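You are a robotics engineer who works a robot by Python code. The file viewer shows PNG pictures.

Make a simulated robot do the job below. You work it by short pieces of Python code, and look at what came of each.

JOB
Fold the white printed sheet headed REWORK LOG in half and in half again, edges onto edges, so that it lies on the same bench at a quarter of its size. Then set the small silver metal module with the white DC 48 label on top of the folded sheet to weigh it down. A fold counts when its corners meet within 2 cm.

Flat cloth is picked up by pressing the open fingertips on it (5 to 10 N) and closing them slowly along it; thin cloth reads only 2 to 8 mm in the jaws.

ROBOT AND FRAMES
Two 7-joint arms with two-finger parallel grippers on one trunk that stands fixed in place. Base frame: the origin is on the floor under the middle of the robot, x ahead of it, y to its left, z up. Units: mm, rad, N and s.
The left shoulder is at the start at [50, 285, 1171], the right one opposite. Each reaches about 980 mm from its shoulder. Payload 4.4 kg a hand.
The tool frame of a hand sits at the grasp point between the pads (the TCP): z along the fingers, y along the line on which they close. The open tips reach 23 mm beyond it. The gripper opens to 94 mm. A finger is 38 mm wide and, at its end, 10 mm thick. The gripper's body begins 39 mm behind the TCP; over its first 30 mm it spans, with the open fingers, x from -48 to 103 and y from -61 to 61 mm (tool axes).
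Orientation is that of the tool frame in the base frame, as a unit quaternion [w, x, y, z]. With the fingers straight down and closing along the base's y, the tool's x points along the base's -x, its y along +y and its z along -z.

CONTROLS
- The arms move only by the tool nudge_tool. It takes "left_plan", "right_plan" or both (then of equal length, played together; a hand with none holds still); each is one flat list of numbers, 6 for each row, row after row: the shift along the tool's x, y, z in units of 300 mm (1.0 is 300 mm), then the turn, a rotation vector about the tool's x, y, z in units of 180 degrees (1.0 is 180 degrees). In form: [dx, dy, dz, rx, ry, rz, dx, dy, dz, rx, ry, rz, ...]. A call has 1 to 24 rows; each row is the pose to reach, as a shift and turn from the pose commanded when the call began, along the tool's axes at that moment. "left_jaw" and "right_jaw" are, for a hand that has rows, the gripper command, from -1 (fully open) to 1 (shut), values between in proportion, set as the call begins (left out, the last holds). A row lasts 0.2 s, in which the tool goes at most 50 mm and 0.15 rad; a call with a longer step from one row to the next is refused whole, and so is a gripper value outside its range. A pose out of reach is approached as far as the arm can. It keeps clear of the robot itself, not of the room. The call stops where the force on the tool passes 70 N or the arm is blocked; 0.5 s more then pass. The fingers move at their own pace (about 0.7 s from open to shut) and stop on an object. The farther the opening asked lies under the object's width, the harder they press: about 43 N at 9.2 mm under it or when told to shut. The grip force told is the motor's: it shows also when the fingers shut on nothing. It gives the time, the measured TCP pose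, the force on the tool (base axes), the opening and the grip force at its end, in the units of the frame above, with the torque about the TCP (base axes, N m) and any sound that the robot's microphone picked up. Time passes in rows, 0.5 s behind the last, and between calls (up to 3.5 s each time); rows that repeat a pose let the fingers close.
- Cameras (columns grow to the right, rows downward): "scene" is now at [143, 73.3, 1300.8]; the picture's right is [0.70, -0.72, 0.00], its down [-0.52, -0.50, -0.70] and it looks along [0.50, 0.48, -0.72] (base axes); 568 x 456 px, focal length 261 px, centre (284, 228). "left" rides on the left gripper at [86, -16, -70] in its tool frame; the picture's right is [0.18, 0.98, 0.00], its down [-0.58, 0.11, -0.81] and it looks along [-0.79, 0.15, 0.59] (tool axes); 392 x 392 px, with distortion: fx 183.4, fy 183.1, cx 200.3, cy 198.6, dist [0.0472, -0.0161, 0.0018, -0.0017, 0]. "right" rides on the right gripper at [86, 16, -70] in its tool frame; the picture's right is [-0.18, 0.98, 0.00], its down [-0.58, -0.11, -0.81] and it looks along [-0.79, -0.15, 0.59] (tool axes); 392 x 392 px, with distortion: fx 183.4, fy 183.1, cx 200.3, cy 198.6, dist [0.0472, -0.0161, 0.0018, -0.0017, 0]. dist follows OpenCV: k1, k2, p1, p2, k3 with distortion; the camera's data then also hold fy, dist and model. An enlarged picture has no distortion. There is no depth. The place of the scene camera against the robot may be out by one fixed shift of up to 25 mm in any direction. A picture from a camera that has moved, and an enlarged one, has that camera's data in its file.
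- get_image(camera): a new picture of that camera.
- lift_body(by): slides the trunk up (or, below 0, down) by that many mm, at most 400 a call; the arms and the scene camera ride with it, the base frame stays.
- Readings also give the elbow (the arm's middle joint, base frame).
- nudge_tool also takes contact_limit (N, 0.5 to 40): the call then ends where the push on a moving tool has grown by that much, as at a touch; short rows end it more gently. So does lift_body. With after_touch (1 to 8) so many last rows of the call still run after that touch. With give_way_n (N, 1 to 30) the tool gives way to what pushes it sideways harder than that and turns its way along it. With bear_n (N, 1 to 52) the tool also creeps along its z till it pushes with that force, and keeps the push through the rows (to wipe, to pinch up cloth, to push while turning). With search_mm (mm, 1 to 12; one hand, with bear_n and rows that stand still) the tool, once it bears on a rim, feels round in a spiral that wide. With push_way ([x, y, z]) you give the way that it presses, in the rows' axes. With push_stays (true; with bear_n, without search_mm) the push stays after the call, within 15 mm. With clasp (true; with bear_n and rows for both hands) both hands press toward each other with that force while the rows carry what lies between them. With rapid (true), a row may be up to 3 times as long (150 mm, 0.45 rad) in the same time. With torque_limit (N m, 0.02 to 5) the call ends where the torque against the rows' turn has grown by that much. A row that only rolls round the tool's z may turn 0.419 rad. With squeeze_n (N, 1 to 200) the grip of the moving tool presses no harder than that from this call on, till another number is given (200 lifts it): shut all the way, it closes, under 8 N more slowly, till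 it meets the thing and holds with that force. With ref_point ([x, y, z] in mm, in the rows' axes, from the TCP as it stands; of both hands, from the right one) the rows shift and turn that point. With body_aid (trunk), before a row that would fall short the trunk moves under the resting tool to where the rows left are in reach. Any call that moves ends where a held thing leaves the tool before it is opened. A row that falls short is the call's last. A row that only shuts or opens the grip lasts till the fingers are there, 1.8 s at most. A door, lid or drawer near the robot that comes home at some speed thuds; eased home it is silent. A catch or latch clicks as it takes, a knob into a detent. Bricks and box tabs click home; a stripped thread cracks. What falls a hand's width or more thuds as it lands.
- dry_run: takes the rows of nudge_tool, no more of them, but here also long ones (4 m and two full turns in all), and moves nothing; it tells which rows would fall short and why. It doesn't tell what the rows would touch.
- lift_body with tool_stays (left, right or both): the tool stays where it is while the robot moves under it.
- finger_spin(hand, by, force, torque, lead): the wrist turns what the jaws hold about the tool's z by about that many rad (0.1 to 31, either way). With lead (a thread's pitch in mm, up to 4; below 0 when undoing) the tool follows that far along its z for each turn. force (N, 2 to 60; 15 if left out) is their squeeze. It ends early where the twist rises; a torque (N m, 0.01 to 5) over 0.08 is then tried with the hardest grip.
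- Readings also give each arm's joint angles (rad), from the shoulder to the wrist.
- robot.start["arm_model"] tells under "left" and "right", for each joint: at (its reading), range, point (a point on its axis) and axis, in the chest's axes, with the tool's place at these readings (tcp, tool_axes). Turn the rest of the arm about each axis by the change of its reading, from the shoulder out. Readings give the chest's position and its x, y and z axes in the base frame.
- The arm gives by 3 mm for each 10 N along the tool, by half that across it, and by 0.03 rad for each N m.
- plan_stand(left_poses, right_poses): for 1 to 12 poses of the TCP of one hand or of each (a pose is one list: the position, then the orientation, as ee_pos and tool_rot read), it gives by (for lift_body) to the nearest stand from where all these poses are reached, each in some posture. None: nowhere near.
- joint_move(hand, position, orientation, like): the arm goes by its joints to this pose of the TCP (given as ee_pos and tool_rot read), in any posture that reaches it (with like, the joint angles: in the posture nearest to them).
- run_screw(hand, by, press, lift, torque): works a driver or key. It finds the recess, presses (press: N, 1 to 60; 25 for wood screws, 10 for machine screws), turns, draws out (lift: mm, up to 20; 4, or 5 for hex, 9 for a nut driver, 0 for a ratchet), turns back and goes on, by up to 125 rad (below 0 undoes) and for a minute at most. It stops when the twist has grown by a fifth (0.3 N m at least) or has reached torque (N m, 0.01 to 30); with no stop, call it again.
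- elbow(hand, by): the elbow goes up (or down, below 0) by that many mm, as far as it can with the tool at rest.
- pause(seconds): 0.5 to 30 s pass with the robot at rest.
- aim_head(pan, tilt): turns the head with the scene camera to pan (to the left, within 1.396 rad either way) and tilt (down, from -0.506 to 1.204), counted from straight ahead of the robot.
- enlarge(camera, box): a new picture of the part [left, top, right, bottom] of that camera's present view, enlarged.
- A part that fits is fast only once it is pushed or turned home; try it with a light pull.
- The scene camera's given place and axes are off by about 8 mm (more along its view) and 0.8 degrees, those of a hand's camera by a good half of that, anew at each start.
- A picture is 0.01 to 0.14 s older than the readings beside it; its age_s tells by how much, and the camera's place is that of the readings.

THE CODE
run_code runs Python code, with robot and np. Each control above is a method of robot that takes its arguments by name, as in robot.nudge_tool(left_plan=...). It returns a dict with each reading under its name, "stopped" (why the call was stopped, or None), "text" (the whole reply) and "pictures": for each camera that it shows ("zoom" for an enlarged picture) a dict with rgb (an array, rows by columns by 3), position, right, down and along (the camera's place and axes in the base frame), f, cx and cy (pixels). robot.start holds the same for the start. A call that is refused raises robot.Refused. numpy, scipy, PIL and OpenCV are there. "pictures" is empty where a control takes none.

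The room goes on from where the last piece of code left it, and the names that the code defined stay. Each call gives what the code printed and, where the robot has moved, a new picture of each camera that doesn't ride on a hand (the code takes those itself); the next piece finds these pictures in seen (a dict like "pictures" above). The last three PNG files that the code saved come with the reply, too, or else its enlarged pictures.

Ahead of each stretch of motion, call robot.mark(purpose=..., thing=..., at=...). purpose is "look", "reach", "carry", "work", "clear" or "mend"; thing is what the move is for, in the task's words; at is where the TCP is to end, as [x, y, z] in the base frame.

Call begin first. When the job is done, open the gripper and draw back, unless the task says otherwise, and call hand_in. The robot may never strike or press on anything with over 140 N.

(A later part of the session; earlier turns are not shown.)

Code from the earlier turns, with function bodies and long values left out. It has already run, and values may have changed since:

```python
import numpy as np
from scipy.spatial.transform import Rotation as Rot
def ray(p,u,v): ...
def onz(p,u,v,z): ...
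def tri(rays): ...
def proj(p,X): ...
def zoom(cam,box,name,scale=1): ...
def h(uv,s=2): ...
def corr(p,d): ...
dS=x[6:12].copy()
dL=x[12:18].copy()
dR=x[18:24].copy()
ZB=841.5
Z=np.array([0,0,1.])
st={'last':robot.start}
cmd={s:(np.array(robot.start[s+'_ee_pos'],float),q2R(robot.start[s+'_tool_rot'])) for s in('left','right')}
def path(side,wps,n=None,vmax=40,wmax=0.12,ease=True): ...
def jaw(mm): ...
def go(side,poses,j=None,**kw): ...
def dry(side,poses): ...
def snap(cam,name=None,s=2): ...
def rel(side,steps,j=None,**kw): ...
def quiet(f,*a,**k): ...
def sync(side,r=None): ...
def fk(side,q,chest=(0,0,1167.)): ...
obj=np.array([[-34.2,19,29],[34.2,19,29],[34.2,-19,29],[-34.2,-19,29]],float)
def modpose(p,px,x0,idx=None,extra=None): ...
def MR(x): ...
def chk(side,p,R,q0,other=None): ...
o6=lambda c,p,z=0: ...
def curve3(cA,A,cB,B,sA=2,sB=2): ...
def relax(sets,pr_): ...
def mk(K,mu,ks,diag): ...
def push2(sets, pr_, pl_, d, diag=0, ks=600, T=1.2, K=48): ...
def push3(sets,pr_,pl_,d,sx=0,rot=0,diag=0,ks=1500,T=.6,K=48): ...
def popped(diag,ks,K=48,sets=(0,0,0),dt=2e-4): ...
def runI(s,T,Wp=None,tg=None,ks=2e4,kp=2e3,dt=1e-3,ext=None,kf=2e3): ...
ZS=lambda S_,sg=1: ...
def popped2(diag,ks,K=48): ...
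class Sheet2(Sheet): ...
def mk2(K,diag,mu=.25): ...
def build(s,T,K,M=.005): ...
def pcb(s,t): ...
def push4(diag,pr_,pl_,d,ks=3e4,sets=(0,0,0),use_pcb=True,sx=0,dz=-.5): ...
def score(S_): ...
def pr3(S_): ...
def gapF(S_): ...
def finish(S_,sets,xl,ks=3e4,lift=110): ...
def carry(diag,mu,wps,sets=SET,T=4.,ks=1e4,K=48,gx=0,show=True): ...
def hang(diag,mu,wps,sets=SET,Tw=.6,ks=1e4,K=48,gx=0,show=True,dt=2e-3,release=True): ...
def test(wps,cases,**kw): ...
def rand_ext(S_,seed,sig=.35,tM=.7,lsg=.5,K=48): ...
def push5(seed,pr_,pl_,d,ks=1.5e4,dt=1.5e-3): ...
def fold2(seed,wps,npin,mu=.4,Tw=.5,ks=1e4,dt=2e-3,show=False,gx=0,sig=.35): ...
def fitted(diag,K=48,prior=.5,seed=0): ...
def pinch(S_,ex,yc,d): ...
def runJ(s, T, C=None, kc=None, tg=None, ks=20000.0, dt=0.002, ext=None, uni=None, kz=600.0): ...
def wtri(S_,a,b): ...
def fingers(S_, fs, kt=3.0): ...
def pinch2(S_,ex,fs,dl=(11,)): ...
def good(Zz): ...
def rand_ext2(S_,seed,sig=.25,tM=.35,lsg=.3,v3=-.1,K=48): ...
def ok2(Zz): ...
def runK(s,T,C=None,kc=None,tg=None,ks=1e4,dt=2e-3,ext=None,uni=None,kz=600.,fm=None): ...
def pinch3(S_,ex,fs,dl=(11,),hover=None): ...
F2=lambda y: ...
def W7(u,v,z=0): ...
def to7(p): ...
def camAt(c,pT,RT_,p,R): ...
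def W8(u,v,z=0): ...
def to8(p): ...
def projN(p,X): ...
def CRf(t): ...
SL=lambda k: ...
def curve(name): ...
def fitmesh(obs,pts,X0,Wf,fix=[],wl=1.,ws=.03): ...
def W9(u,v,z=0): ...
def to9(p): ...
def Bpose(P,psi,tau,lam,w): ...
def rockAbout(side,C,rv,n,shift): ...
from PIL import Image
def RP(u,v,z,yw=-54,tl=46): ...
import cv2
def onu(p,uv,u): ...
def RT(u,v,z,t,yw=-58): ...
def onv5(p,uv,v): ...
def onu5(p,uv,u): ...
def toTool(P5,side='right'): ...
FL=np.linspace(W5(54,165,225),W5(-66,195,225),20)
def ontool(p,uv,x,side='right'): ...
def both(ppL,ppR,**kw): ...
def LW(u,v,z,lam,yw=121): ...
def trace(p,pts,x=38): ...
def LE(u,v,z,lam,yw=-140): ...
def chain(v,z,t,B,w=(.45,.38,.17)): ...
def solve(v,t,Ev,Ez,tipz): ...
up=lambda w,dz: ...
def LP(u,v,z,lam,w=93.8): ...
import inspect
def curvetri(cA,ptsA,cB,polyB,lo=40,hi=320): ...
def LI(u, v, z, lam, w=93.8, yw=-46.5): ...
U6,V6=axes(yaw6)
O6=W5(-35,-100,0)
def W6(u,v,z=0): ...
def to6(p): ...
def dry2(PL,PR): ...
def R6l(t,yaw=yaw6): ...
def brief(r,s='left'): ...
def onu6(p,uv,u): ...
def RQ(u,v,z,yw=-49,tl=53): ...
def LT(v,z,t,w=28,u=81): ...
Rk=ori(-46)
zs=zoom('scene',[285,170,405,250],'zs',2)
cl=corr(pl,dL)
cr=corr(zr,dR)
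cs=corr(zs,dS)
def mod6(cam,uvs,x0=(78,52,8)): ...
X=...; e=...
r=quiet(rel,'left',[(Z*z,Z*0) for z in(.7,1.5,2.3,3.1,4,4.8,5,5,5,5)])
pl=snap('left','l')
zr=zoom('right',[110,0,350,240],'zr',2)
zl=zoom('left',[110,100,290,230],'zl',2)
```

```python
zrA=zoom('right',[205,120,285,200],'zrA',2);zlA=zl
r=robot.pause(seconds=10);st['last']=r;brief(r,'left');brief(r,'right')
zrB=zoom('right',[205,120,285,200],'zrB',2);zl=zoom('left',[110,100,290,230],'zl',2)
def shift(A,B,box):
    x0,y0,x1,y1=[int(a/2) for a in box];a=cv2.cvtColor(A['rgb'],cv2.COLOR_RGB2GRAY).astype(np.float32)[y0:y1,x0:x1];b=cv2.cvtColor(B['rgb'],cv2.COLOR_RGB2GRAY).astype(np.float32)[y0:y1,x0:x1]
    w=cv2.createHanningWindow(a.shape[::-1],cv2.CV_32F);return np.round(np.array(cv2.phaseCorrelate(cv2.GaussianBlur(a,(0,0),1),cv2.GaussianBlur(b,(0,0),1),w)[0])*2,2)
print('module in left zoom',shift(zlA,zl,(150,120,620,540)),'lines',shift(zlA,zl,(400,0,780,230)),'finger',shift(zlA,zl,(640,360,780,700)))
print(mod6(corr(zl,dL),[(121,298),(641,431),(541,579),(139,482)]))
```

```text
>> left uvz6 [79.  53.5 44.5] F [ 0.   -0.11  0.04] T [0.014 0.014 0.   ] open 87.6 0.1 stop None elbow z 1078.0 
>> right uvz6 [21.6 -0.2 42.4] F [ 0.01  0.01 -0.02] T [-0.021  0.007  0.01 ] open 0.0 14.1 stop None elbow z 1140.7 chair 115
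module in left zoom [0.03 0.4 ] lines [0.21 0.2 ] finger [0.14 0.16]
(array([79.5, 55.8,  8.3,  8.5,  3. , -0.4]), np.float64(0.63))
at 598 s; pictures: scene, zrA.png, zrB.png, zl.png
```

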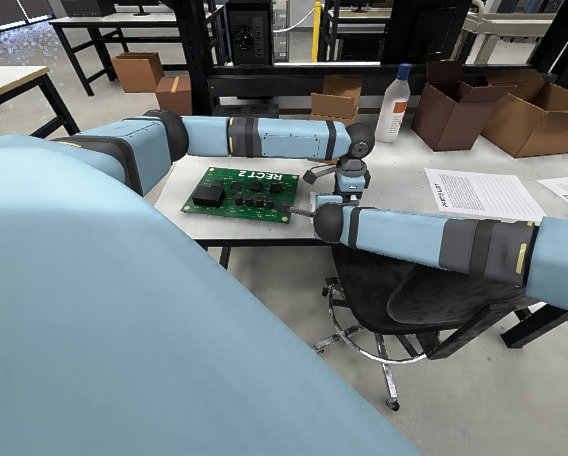

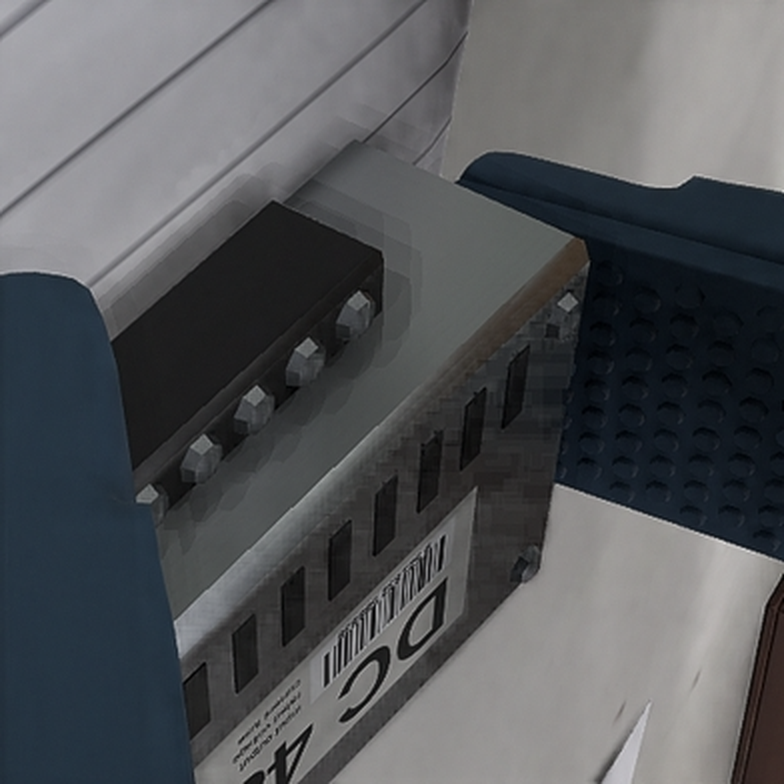

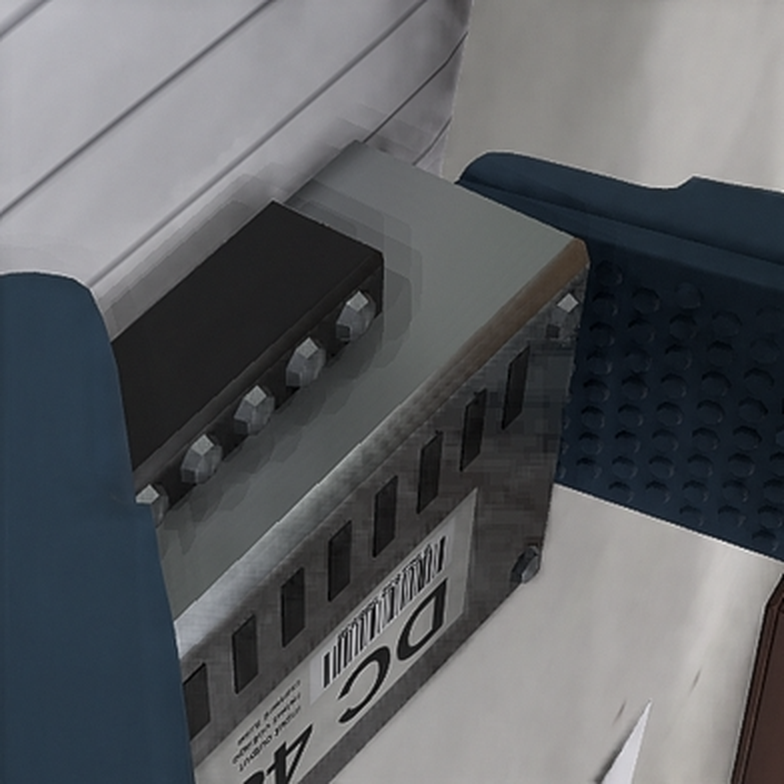

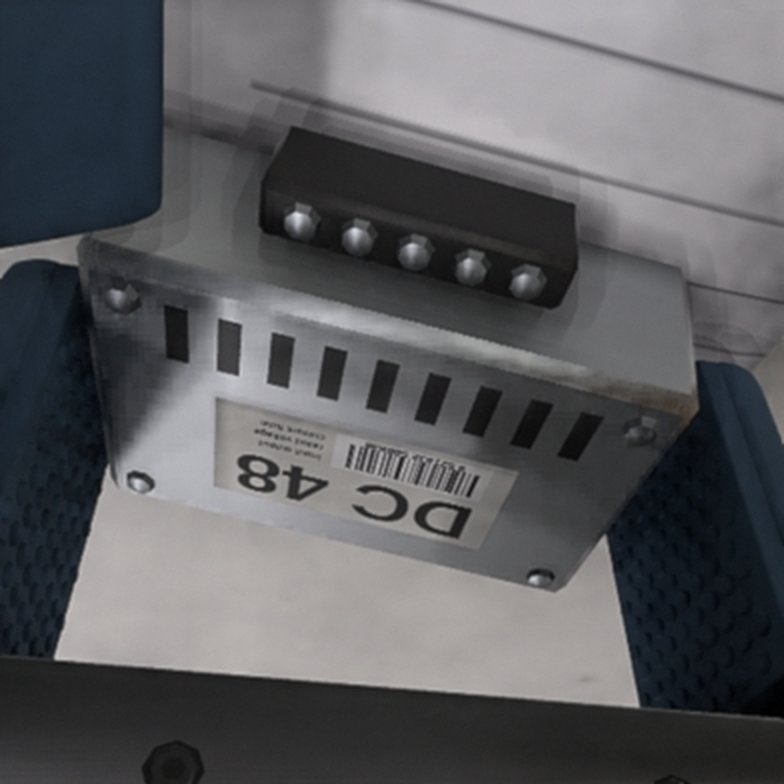

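```python
r=quiet(rel,'left',[(Z*z,Z*0) for z in(.5,1,2,3,4,4,4)],-1.0)
zrC=zoom('right',[205,120,285,200],'zrC',2);zl=zoom('left',[110,90,290,220],'zl',2)
print('module in right zoom',shift(zrB,zrC,(150,150,440,560)),'paper',shift(zrB,zrC,(0,0,420,140)))
```

```text
>> left uvz6 [78.5 53.  47.8] F [ 0.54 -0.01 -0.36] T [ 0.007 -0.007 -0.03 ] open 94.0 0.1 stop None elbow z 1077.9 
module in right zoom [-3.09  4.49] paper [-0.18  0.87]
at 600 s; pictures: scene, zrC.png, zl.png
```

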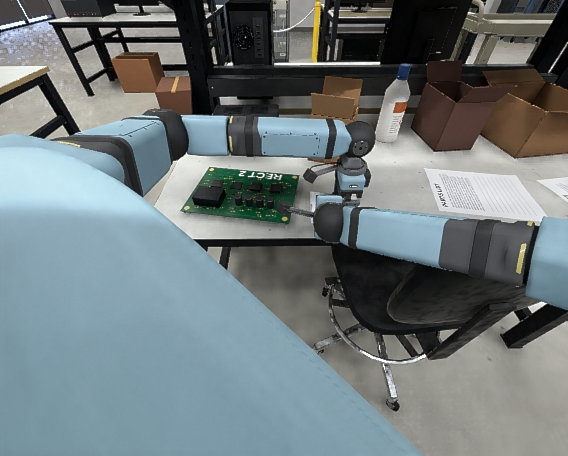

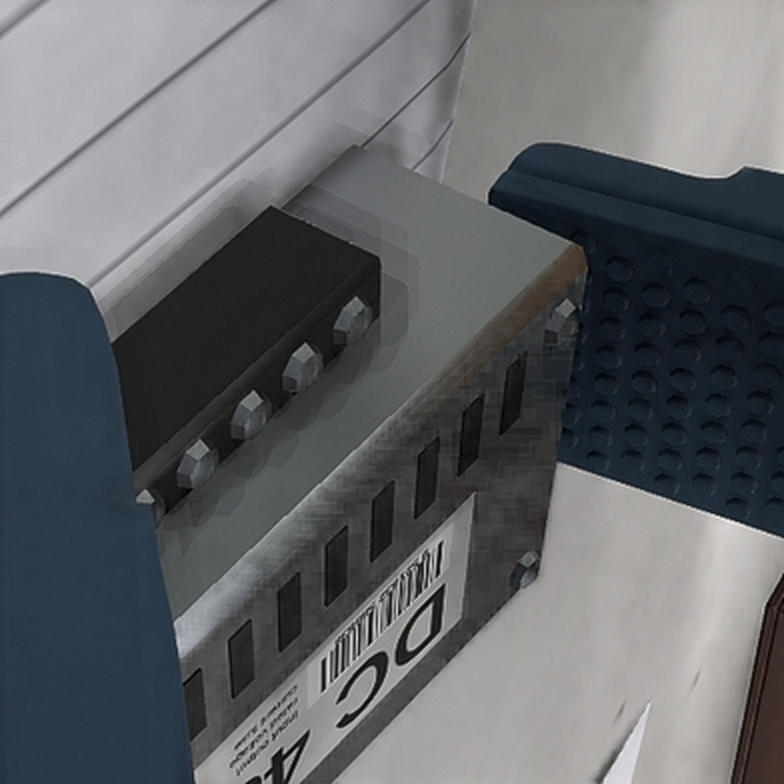

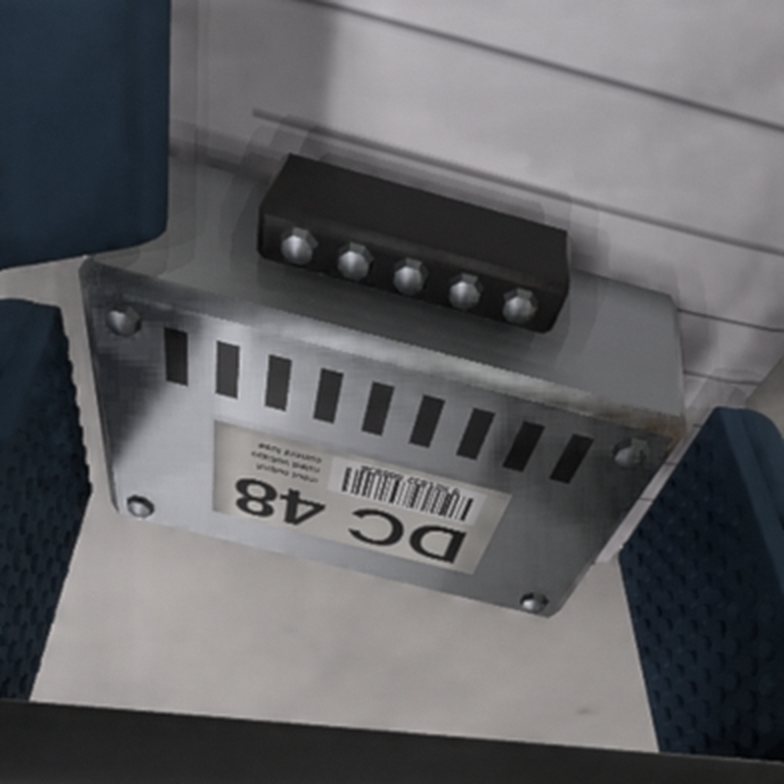

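```python
zlC=zl
r=robot.pause(seconds=6);st['last']=r;brief(r,'left')
zrD=zoom('right',[205,120,285,200],'zrD',2);zl=zoom('left',[110,90,290,220],'zl',2)
print('module in right zoom',shift(zrC,zrD,(150,150,440,560)),'paper',shift(zrC,zrD,(0,0,420,140)))
print('module in left zoom',shift(zlC,zl,(150,150,620,560)),'lines',shift(zlC,zl,(400,0,780,230)),'finger',shift(zlC,zl,(640,400,780,740)))
```

```text
>> left uvz6 [78.5 52.9 47.7] F [ 0.13  0.03 -0.05] T [0.013 0.043 0.   ] open 94.0 0.2 stop None elbow z 1077.9 
module in right zoom [-0.03  0.21] paper [-0.06  0.12]
module in left zoom [0.13 0.66] lines [0.08 0.29] finger [0.07 0.  ]
at 606 s; pictures: scene, zrD.png, zl.png
```

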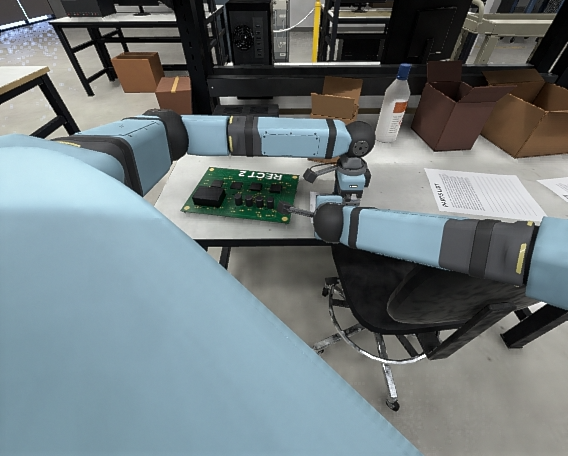

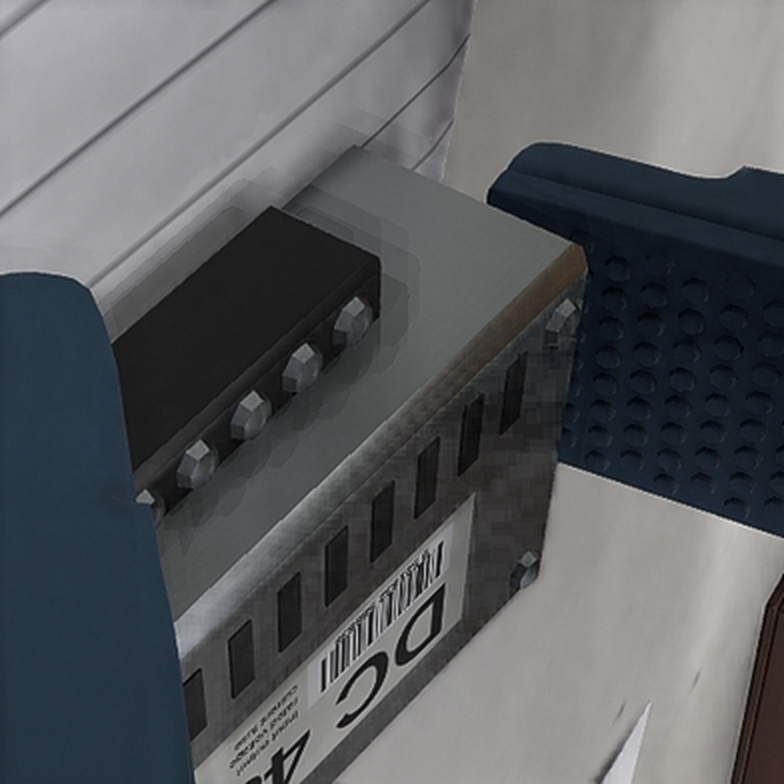

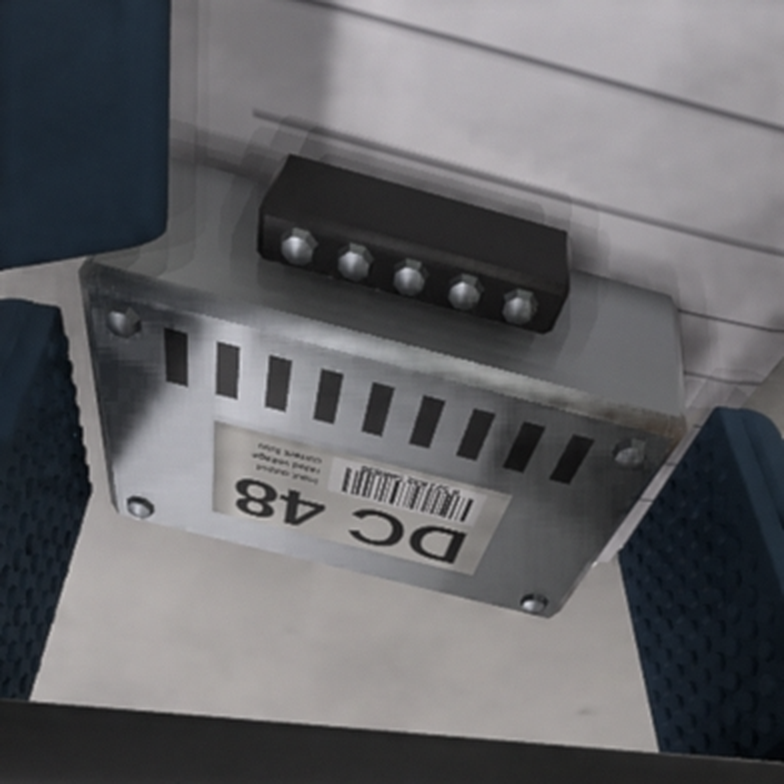

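```python
r=st['last'];ch=np.array(r['chest position']);q=np.array(r['left_joint angles']);qq=np.array(r['right_joint angles'])
pR,RR=cmd['right'];Rend=RT(5,-225,52,50,-49)
pp=path('right',[(pR-25*V6+6*Z,RR),(pR-70*V6+12*Z,RR),Rend],vmax=22)
for p,R in pp[1::2]+[pp[-1]]: qq=chk('right',p,R,qq,q)
dry('right',pp)
robot.mark(purpose='clear',thing='REWORK LOG sheet, folded twice',at=Rend[0].tolist())
r=quiet(go,'right',pp[:3])
r=quiet(go,'right',pp[3:],-1.0,squeeze_n=200)
pl=snap('left','l');zr=zoom('right',[130,40,330,240],'zr',2);zs=zoom('scene',[295,170,385,240],'zs',2)
```

```text
[ -12. -122.   50.] err 0.0 chair 123.0 arms 175.0 q [ 1.48 -0.33 -2.    1.34 -2.63  0.86  0.01] wrist [  -7. -251.  147.]
[ -10. -156.   56.] err 0.0 chair 133.0 arms 191.0 q [ 1.5  -0.28 -2.    1.48 -2.67  0.93  0.06] wrist [  -4. -286.  153.]
[  -4. -190.   56.] err 0.0 chair 143.0 arms 211.0 q [ 1.51 -0.24 -2.    1.59 -2.68  0.99  0.1 ] wrist [   1. -318.  156.]
[   3. -219.   53.] err 0.0 chair 153.0 arms 234.0 q [ 1.51 -0.2  -2.01  1.68 -2.67  1.04  0.12] wrist [   8. -344.  156.]
[   5. -225.   52.] err 0.0 chair 154.0 arms 239.0 q [ 1.52 -0.19 -2.01  1.7  -2.67  1.04  0.12] wrist [   9. -349.  156.]
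every row is in reach
>> right uvz6 [ 21.2 -39.8  51.3] F [ 0.71 -0.27 -0.1 ] T [0.027 0.057 0.02 ] open 0.0 14.3 stop None elbow z 1148.9 chair 125
>> right uvz6 [  30.1 -127.8   50.7] F [ 0.14  0.14 -0.8 ] T [0.007 0.007 0.02 ] open 94.2 0.1 stop None elbow z 1160.9 chair 153
at 609 s; pictures: scene, l.png, zr.png, zs.png
```

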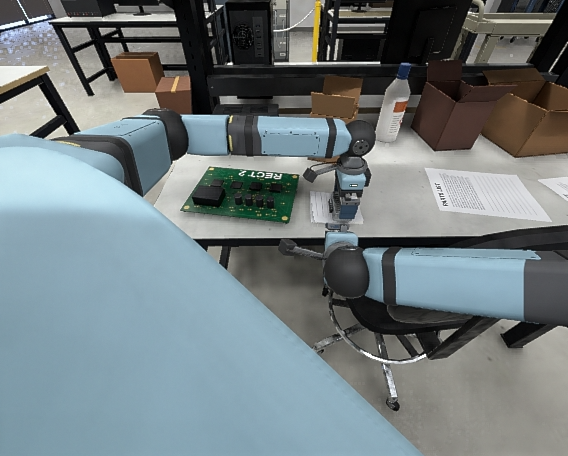

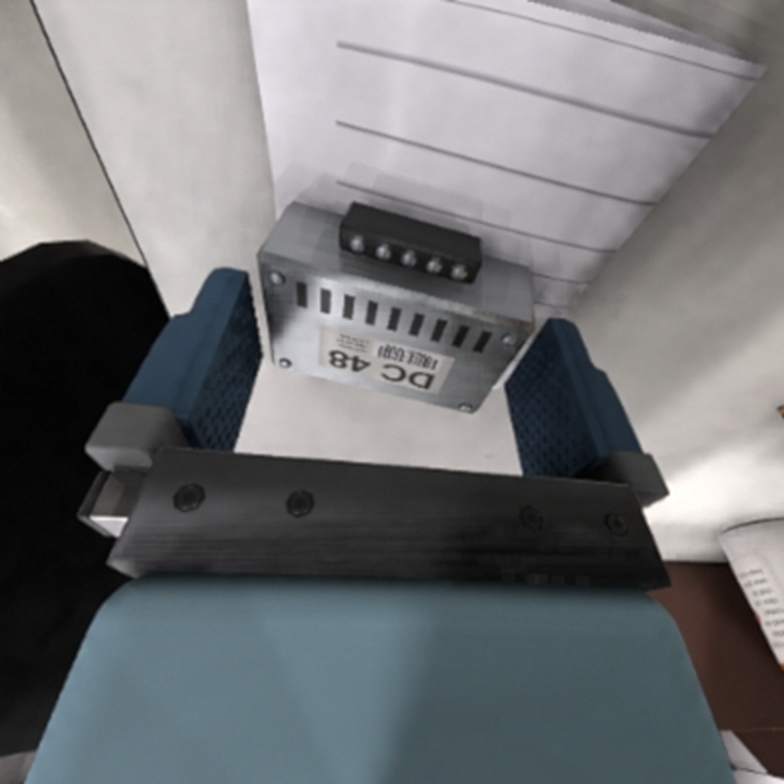

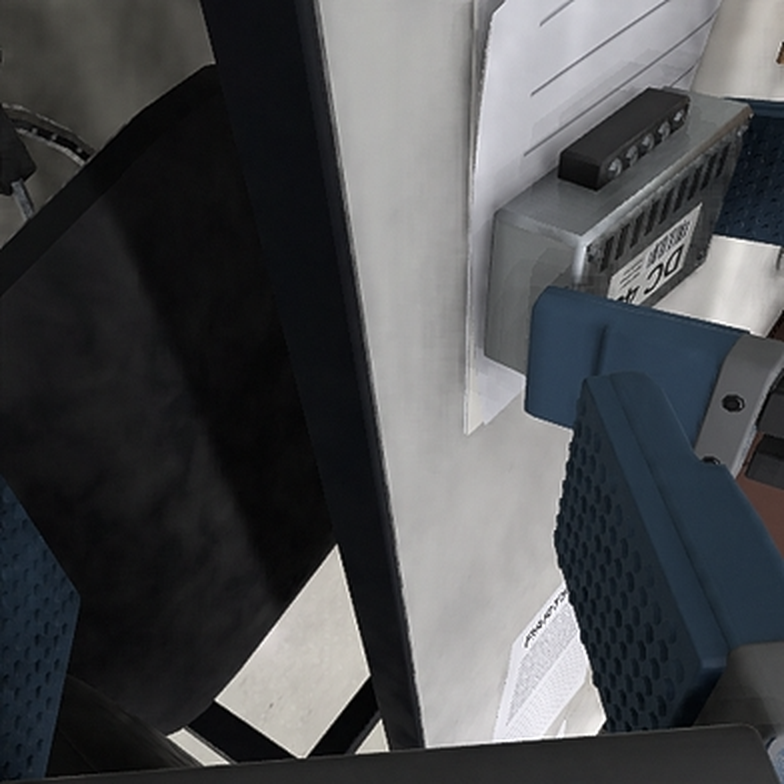

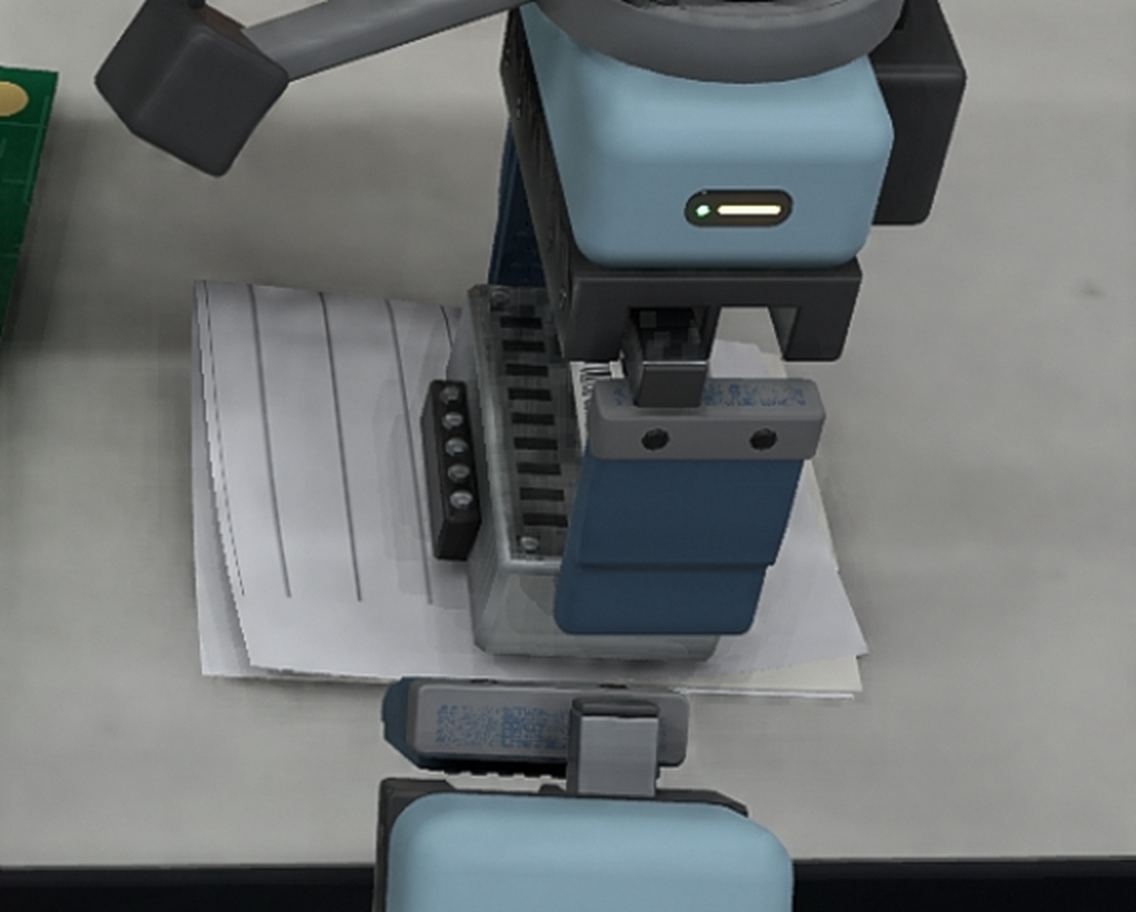

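```python
zs2=zoom('scene',[350,210,370,228],'zs2',2);zr2=zoom('right',[238,130,272,164],'zr2',2);zr3=zoom('right',[225,0,295,70],'zr3',2)
```

```text
at 609 s; pictures: zs2.png, zr2.png, zr3.png
```

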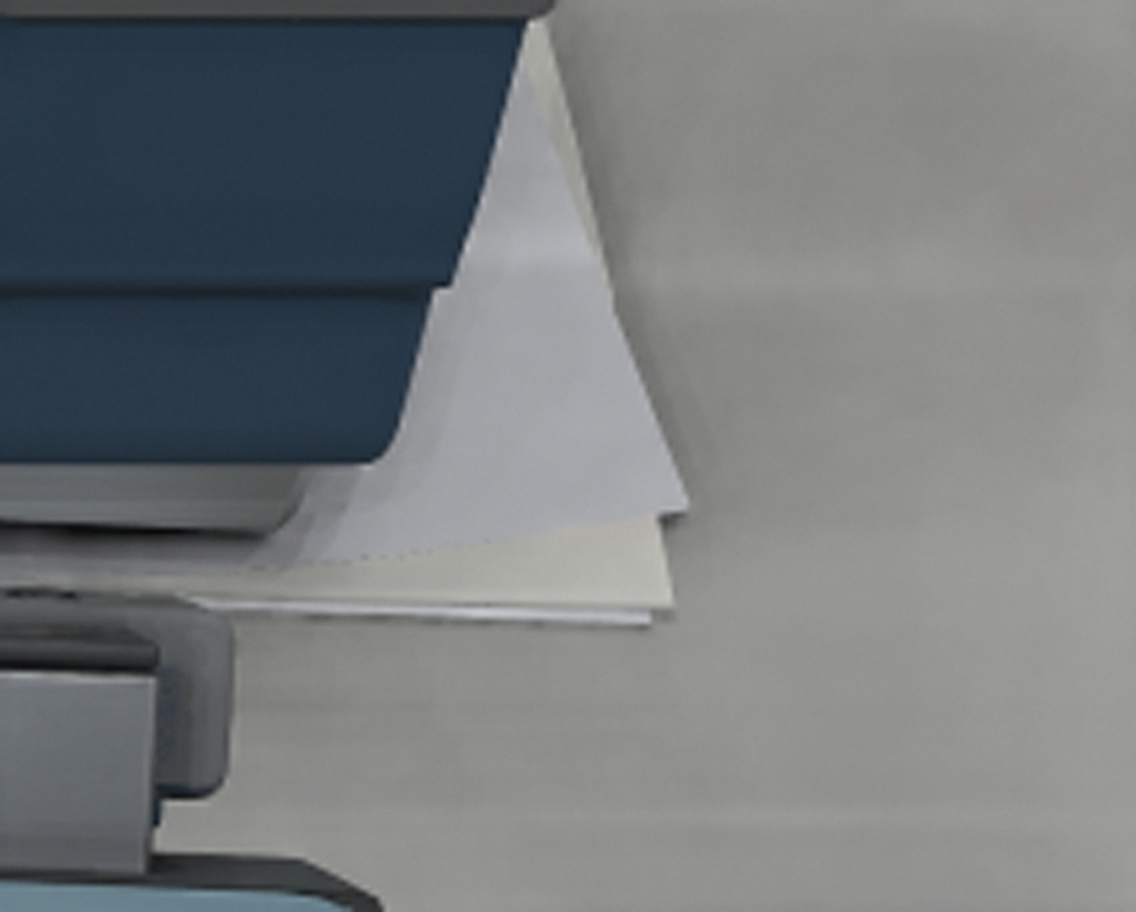

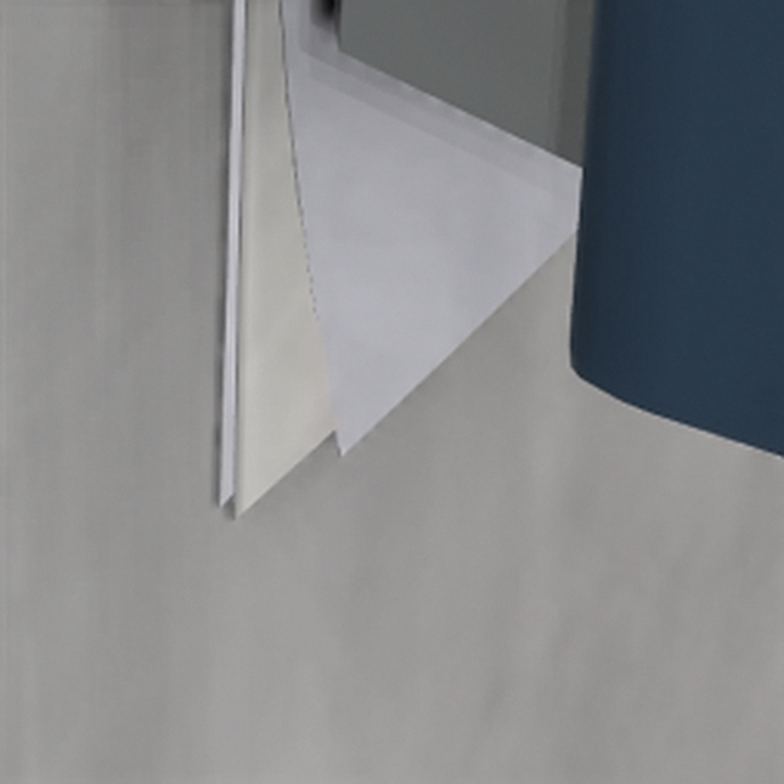

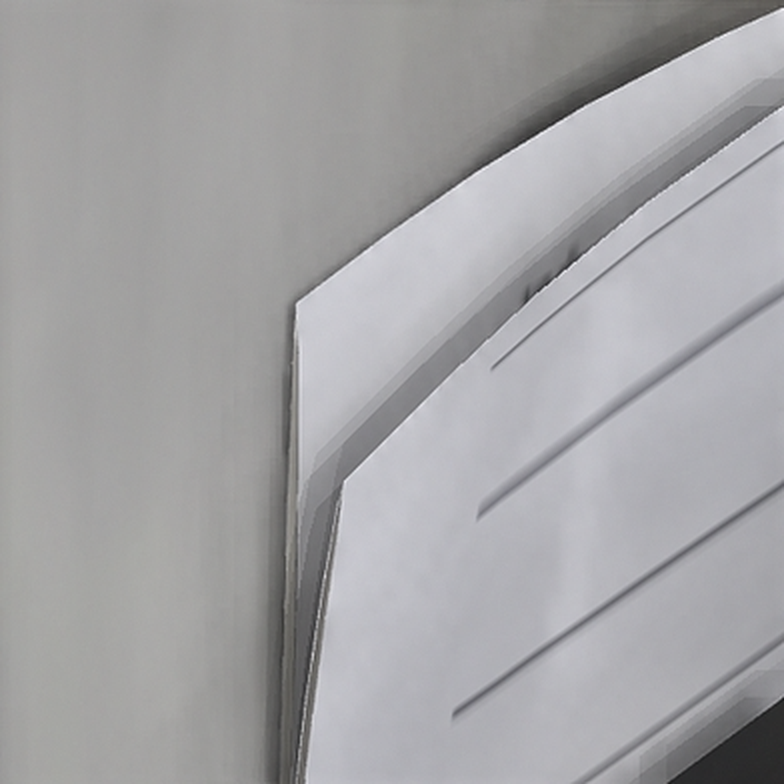

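```python
c2=corr(zs2,dS);r2=corr(zr2,dR);r3=corr(zr3,dR);cs=corr(zs,dS)
C={}
for n,a,b in[('top',(690,510),(342,456)),('second',(675,605),(237,518)),('third',(650,625),(220,506))]:
    X,e=tri([ray(c2,*h(a)),ray(r2,*h(b))]);C[n]=to6(X);print(n,C[n].round(1),e)
for n,a,b in[('crease lower',(203,675),(296,303)),('crease upper',(252,665),(344,482))]:
    X,e=tri([ray(cs,*h(a)),ray(r3,*h(b))]);C[n]=to6(X);print(n,C[n].round(1),e)
print('top-third',np.linalg.norm(C['top']-C['third']).round(1),'top-second',np.linalg.norm(C['top']-C['second']).round(1),'crease',np.linalg.norm(C['crease lower']-C['crease upper']).round(1))
print('on planes',[to6(onz(c2,*h(a),ZB+z)).round(1) for a,z in[((690,510),4),((675,605),3),((650,625),2)]],[to6(onz(r2,*h(a),ZB+z)).round(1) for a,z in[((342,456),4),((237,518),3),((220,506),2)]])
cl=corr(pl,dL);X,e=tri([ray(cl,*h((767,67))),ray(cs,*h((194,281)))]);print('crest end',to6(X).round(1),e)
zs3=zoom('scene',[345,190,370,215],'zs3',2);zl=zoom('left',[235,130,305,200],'zl',2)
```

```text
top [138.4  21.6  -0.4] [2.7, 2.7]
second [135.3  11.2  -1.4] [2.9, 2.9]
third [132.8   9.3  -1.6] [2.8, 2.8]
crease lower [ 1.8 25.4 -8.8] [1.6, 1.6]
crease upper [11.  19.7 -0.6] [1.9, 1.9]
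top-third 13.6 top-second 10.9 crease 13.6
on planes [array([136.3,  20.7,   4. ]), array([133.2,  10.7,   3. ]), array([131.2,   9.4,   2. ])] [array([128.4,   9.3,   4. ]), array([125.2,  -0.9,   3. ]), array([124.4,  -1.1,   2. ])]
crest end [  0.3 101.   37.6] [0.2, 0.2]
at 609 s; pictures: zs3.png, zl.png
```

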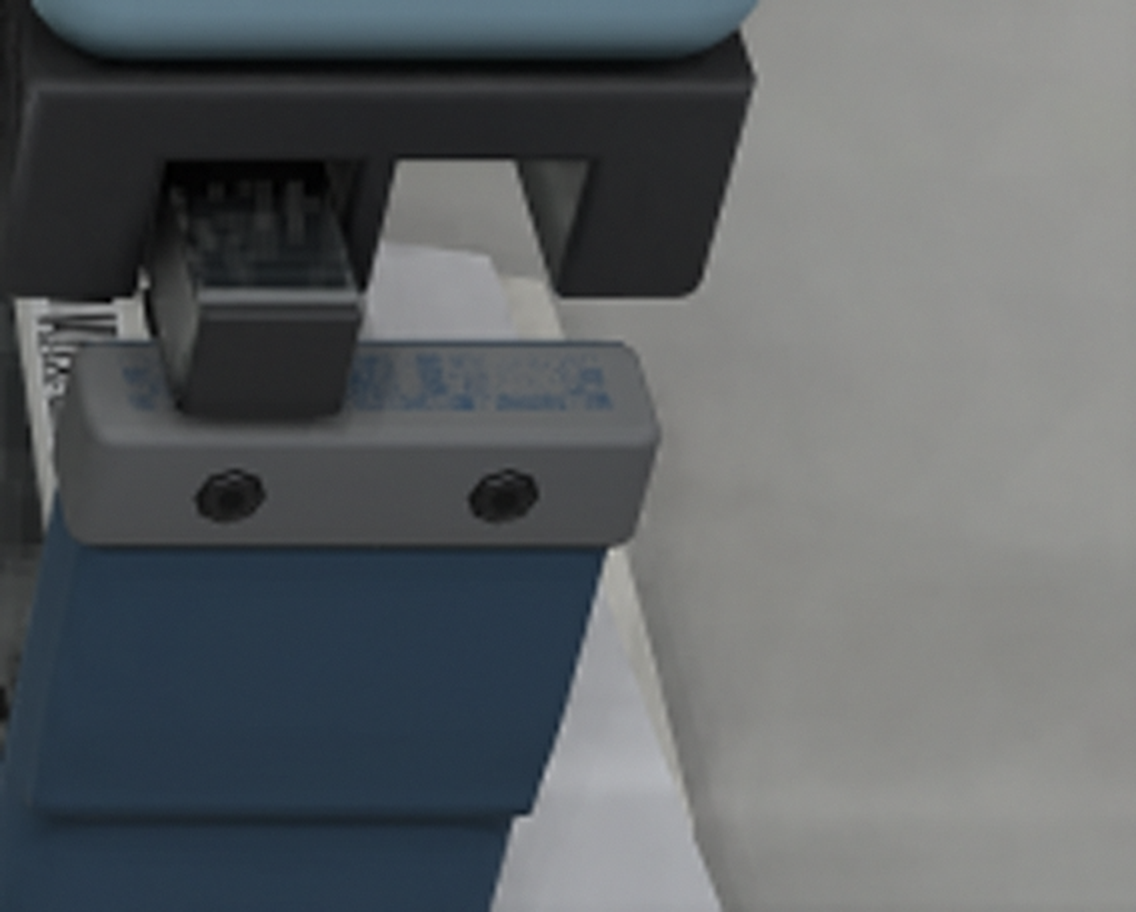

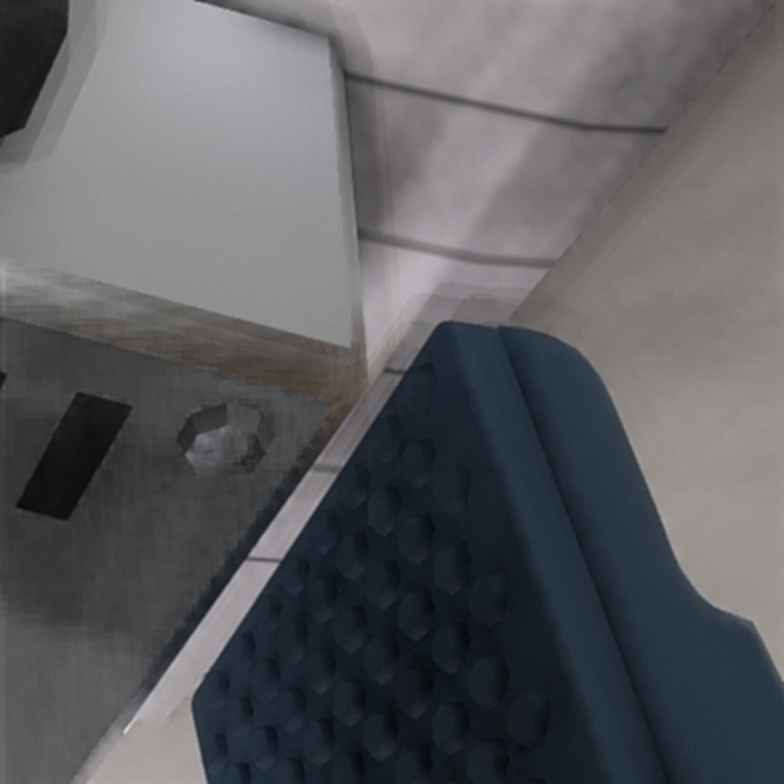

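```python
p0,Ra=cmd['left'];Lend=(W6(45,85,190),Rk)
pp=[(p0+z*Z+dv*V6,Ra) for z,dv in[(2,-.5),(6,-1),(13,-1),(23,-1),(36,-.5)]]
sv=cmd['left'];cmd['left']=pp[-1];pp+=path('left',[(W6(70,62,125),Rk),Lend],vmax=22,ease=False)[:-1]+[(Lend[0]-4*Z,Rk),Lend];cmd['left']=sv
r=st['last'];ch=np.array(r['chest position']);q=np.array(r['left_joint angles']);qq=np.array(r['right_joint angles'])
q=chk('left',*Lend,q,qq);print('flap',np.linalg.norm(FL-fk('left',q,ch)[0][5],axis=1).min().round(),len(pp));dry('left',pp)
robot.mark(purpose='clear',thing='DC 48 module, on the folded sheet',at=Lend[0].tolist())
r=quiet(go,'left',pp)
pl=snap('left','l');zs=zoom('scene',[300,175,375,235],'zs',2);zr=zoom('right',[200,0,392,200],'zr',2)
```

```text
[  2. -11. 190.] err 0.0 chair 323.0 arms 356.0 q [ 1.31  0.98 -1.21  1.72  1.45 -1.73 -0.09] wrist [  2. -11. 352.]
flap 223.0 12
every row is in reach
>> left uvz6 [ 45.   85.8 188. ] F [0.49 0.22 0.2 ] T [ 0.014 -0.014  0.   ] open 94.0 0.0 stop None elbow z 1127.5
at 611 s; pictures: scene, l.png, zs.png, zr.png
```

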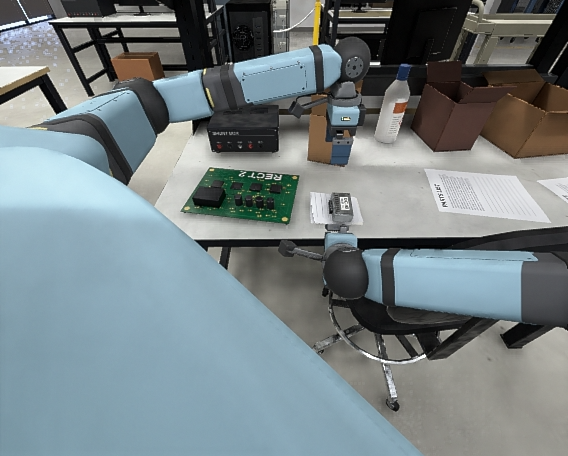

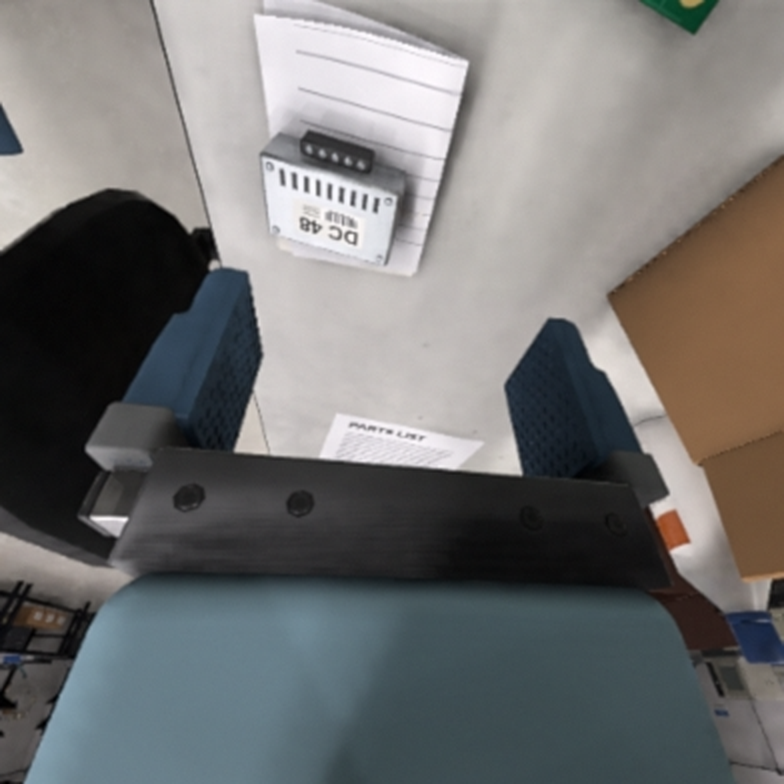

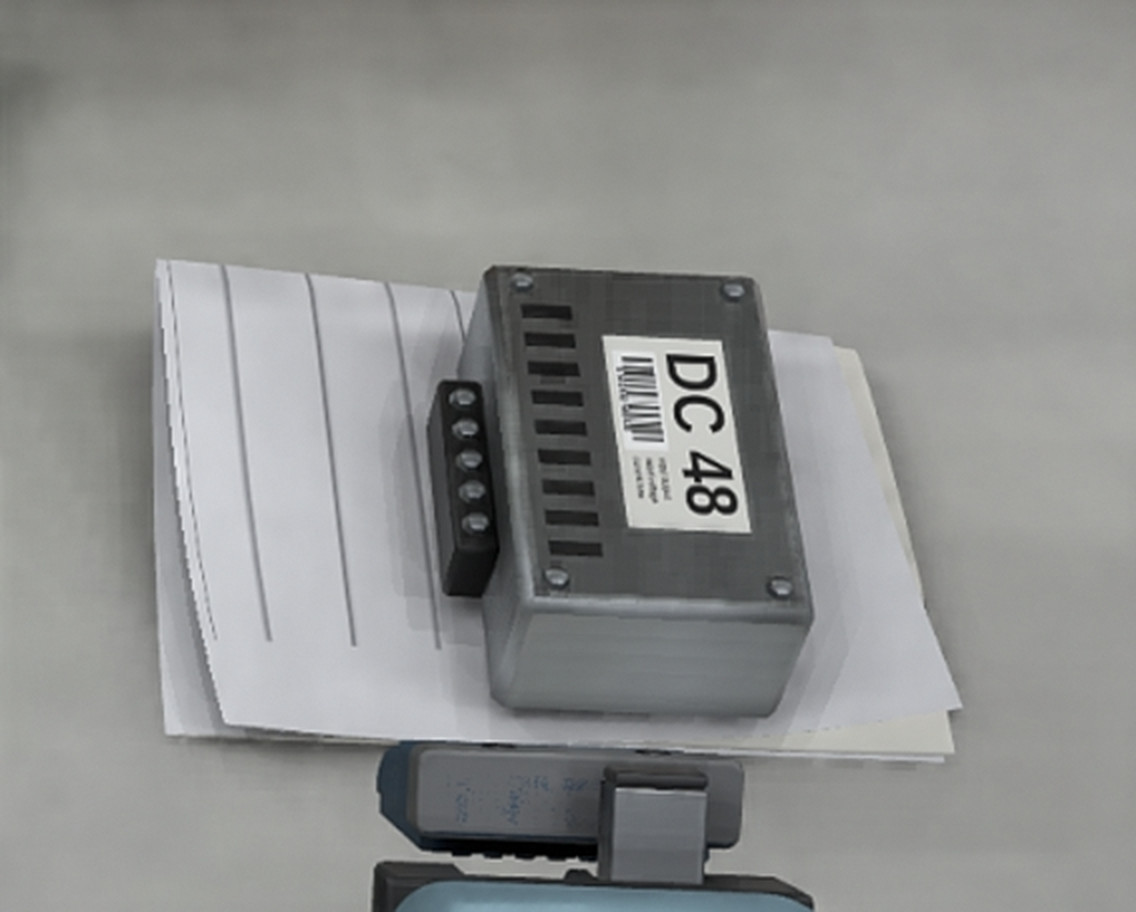

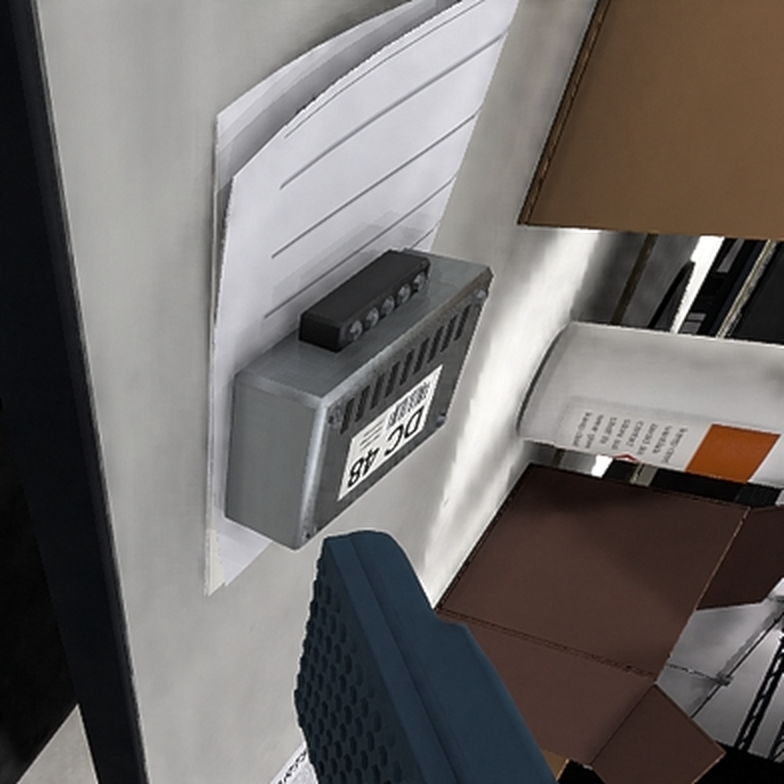

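```python
zA=zoom('right',[225,10,335,160],'zA',2)
r=robot.pause(seconds=15);st['last']=r
zB=zoom('right',[225,10,335,160],'zB',2)
print('module drift px',shift(zA,zB,(230,280,640,680)),'paper',shift(zA,zB,(150,0,600,280)))
zl=zoom('left',[105,0,255,150],'zl',2)
s0=robot.start['pictures']['scene'];s1=snap('scene')
print(np.round(s0['position']),np.round(s1['position']),np.round(s0['along'],2),np.round(s1['along'],2))
Image.fromarray(np.vstack([s0['rgb'],s1['rgb']])).resize((1136,1824),Image.LANCZOS).save('cmp.png')
```

```text
module drift px [-0.11  0.52] paper [0.97 0.81]
[ 143.   73. 1301.] [ 143.   73. 1323.] [ 0.5   0.48 -0.72] [ 0.5   0.48 -0.72]
at 626 s; pictures: scene, zB.png, zl.png, cmp.png
```

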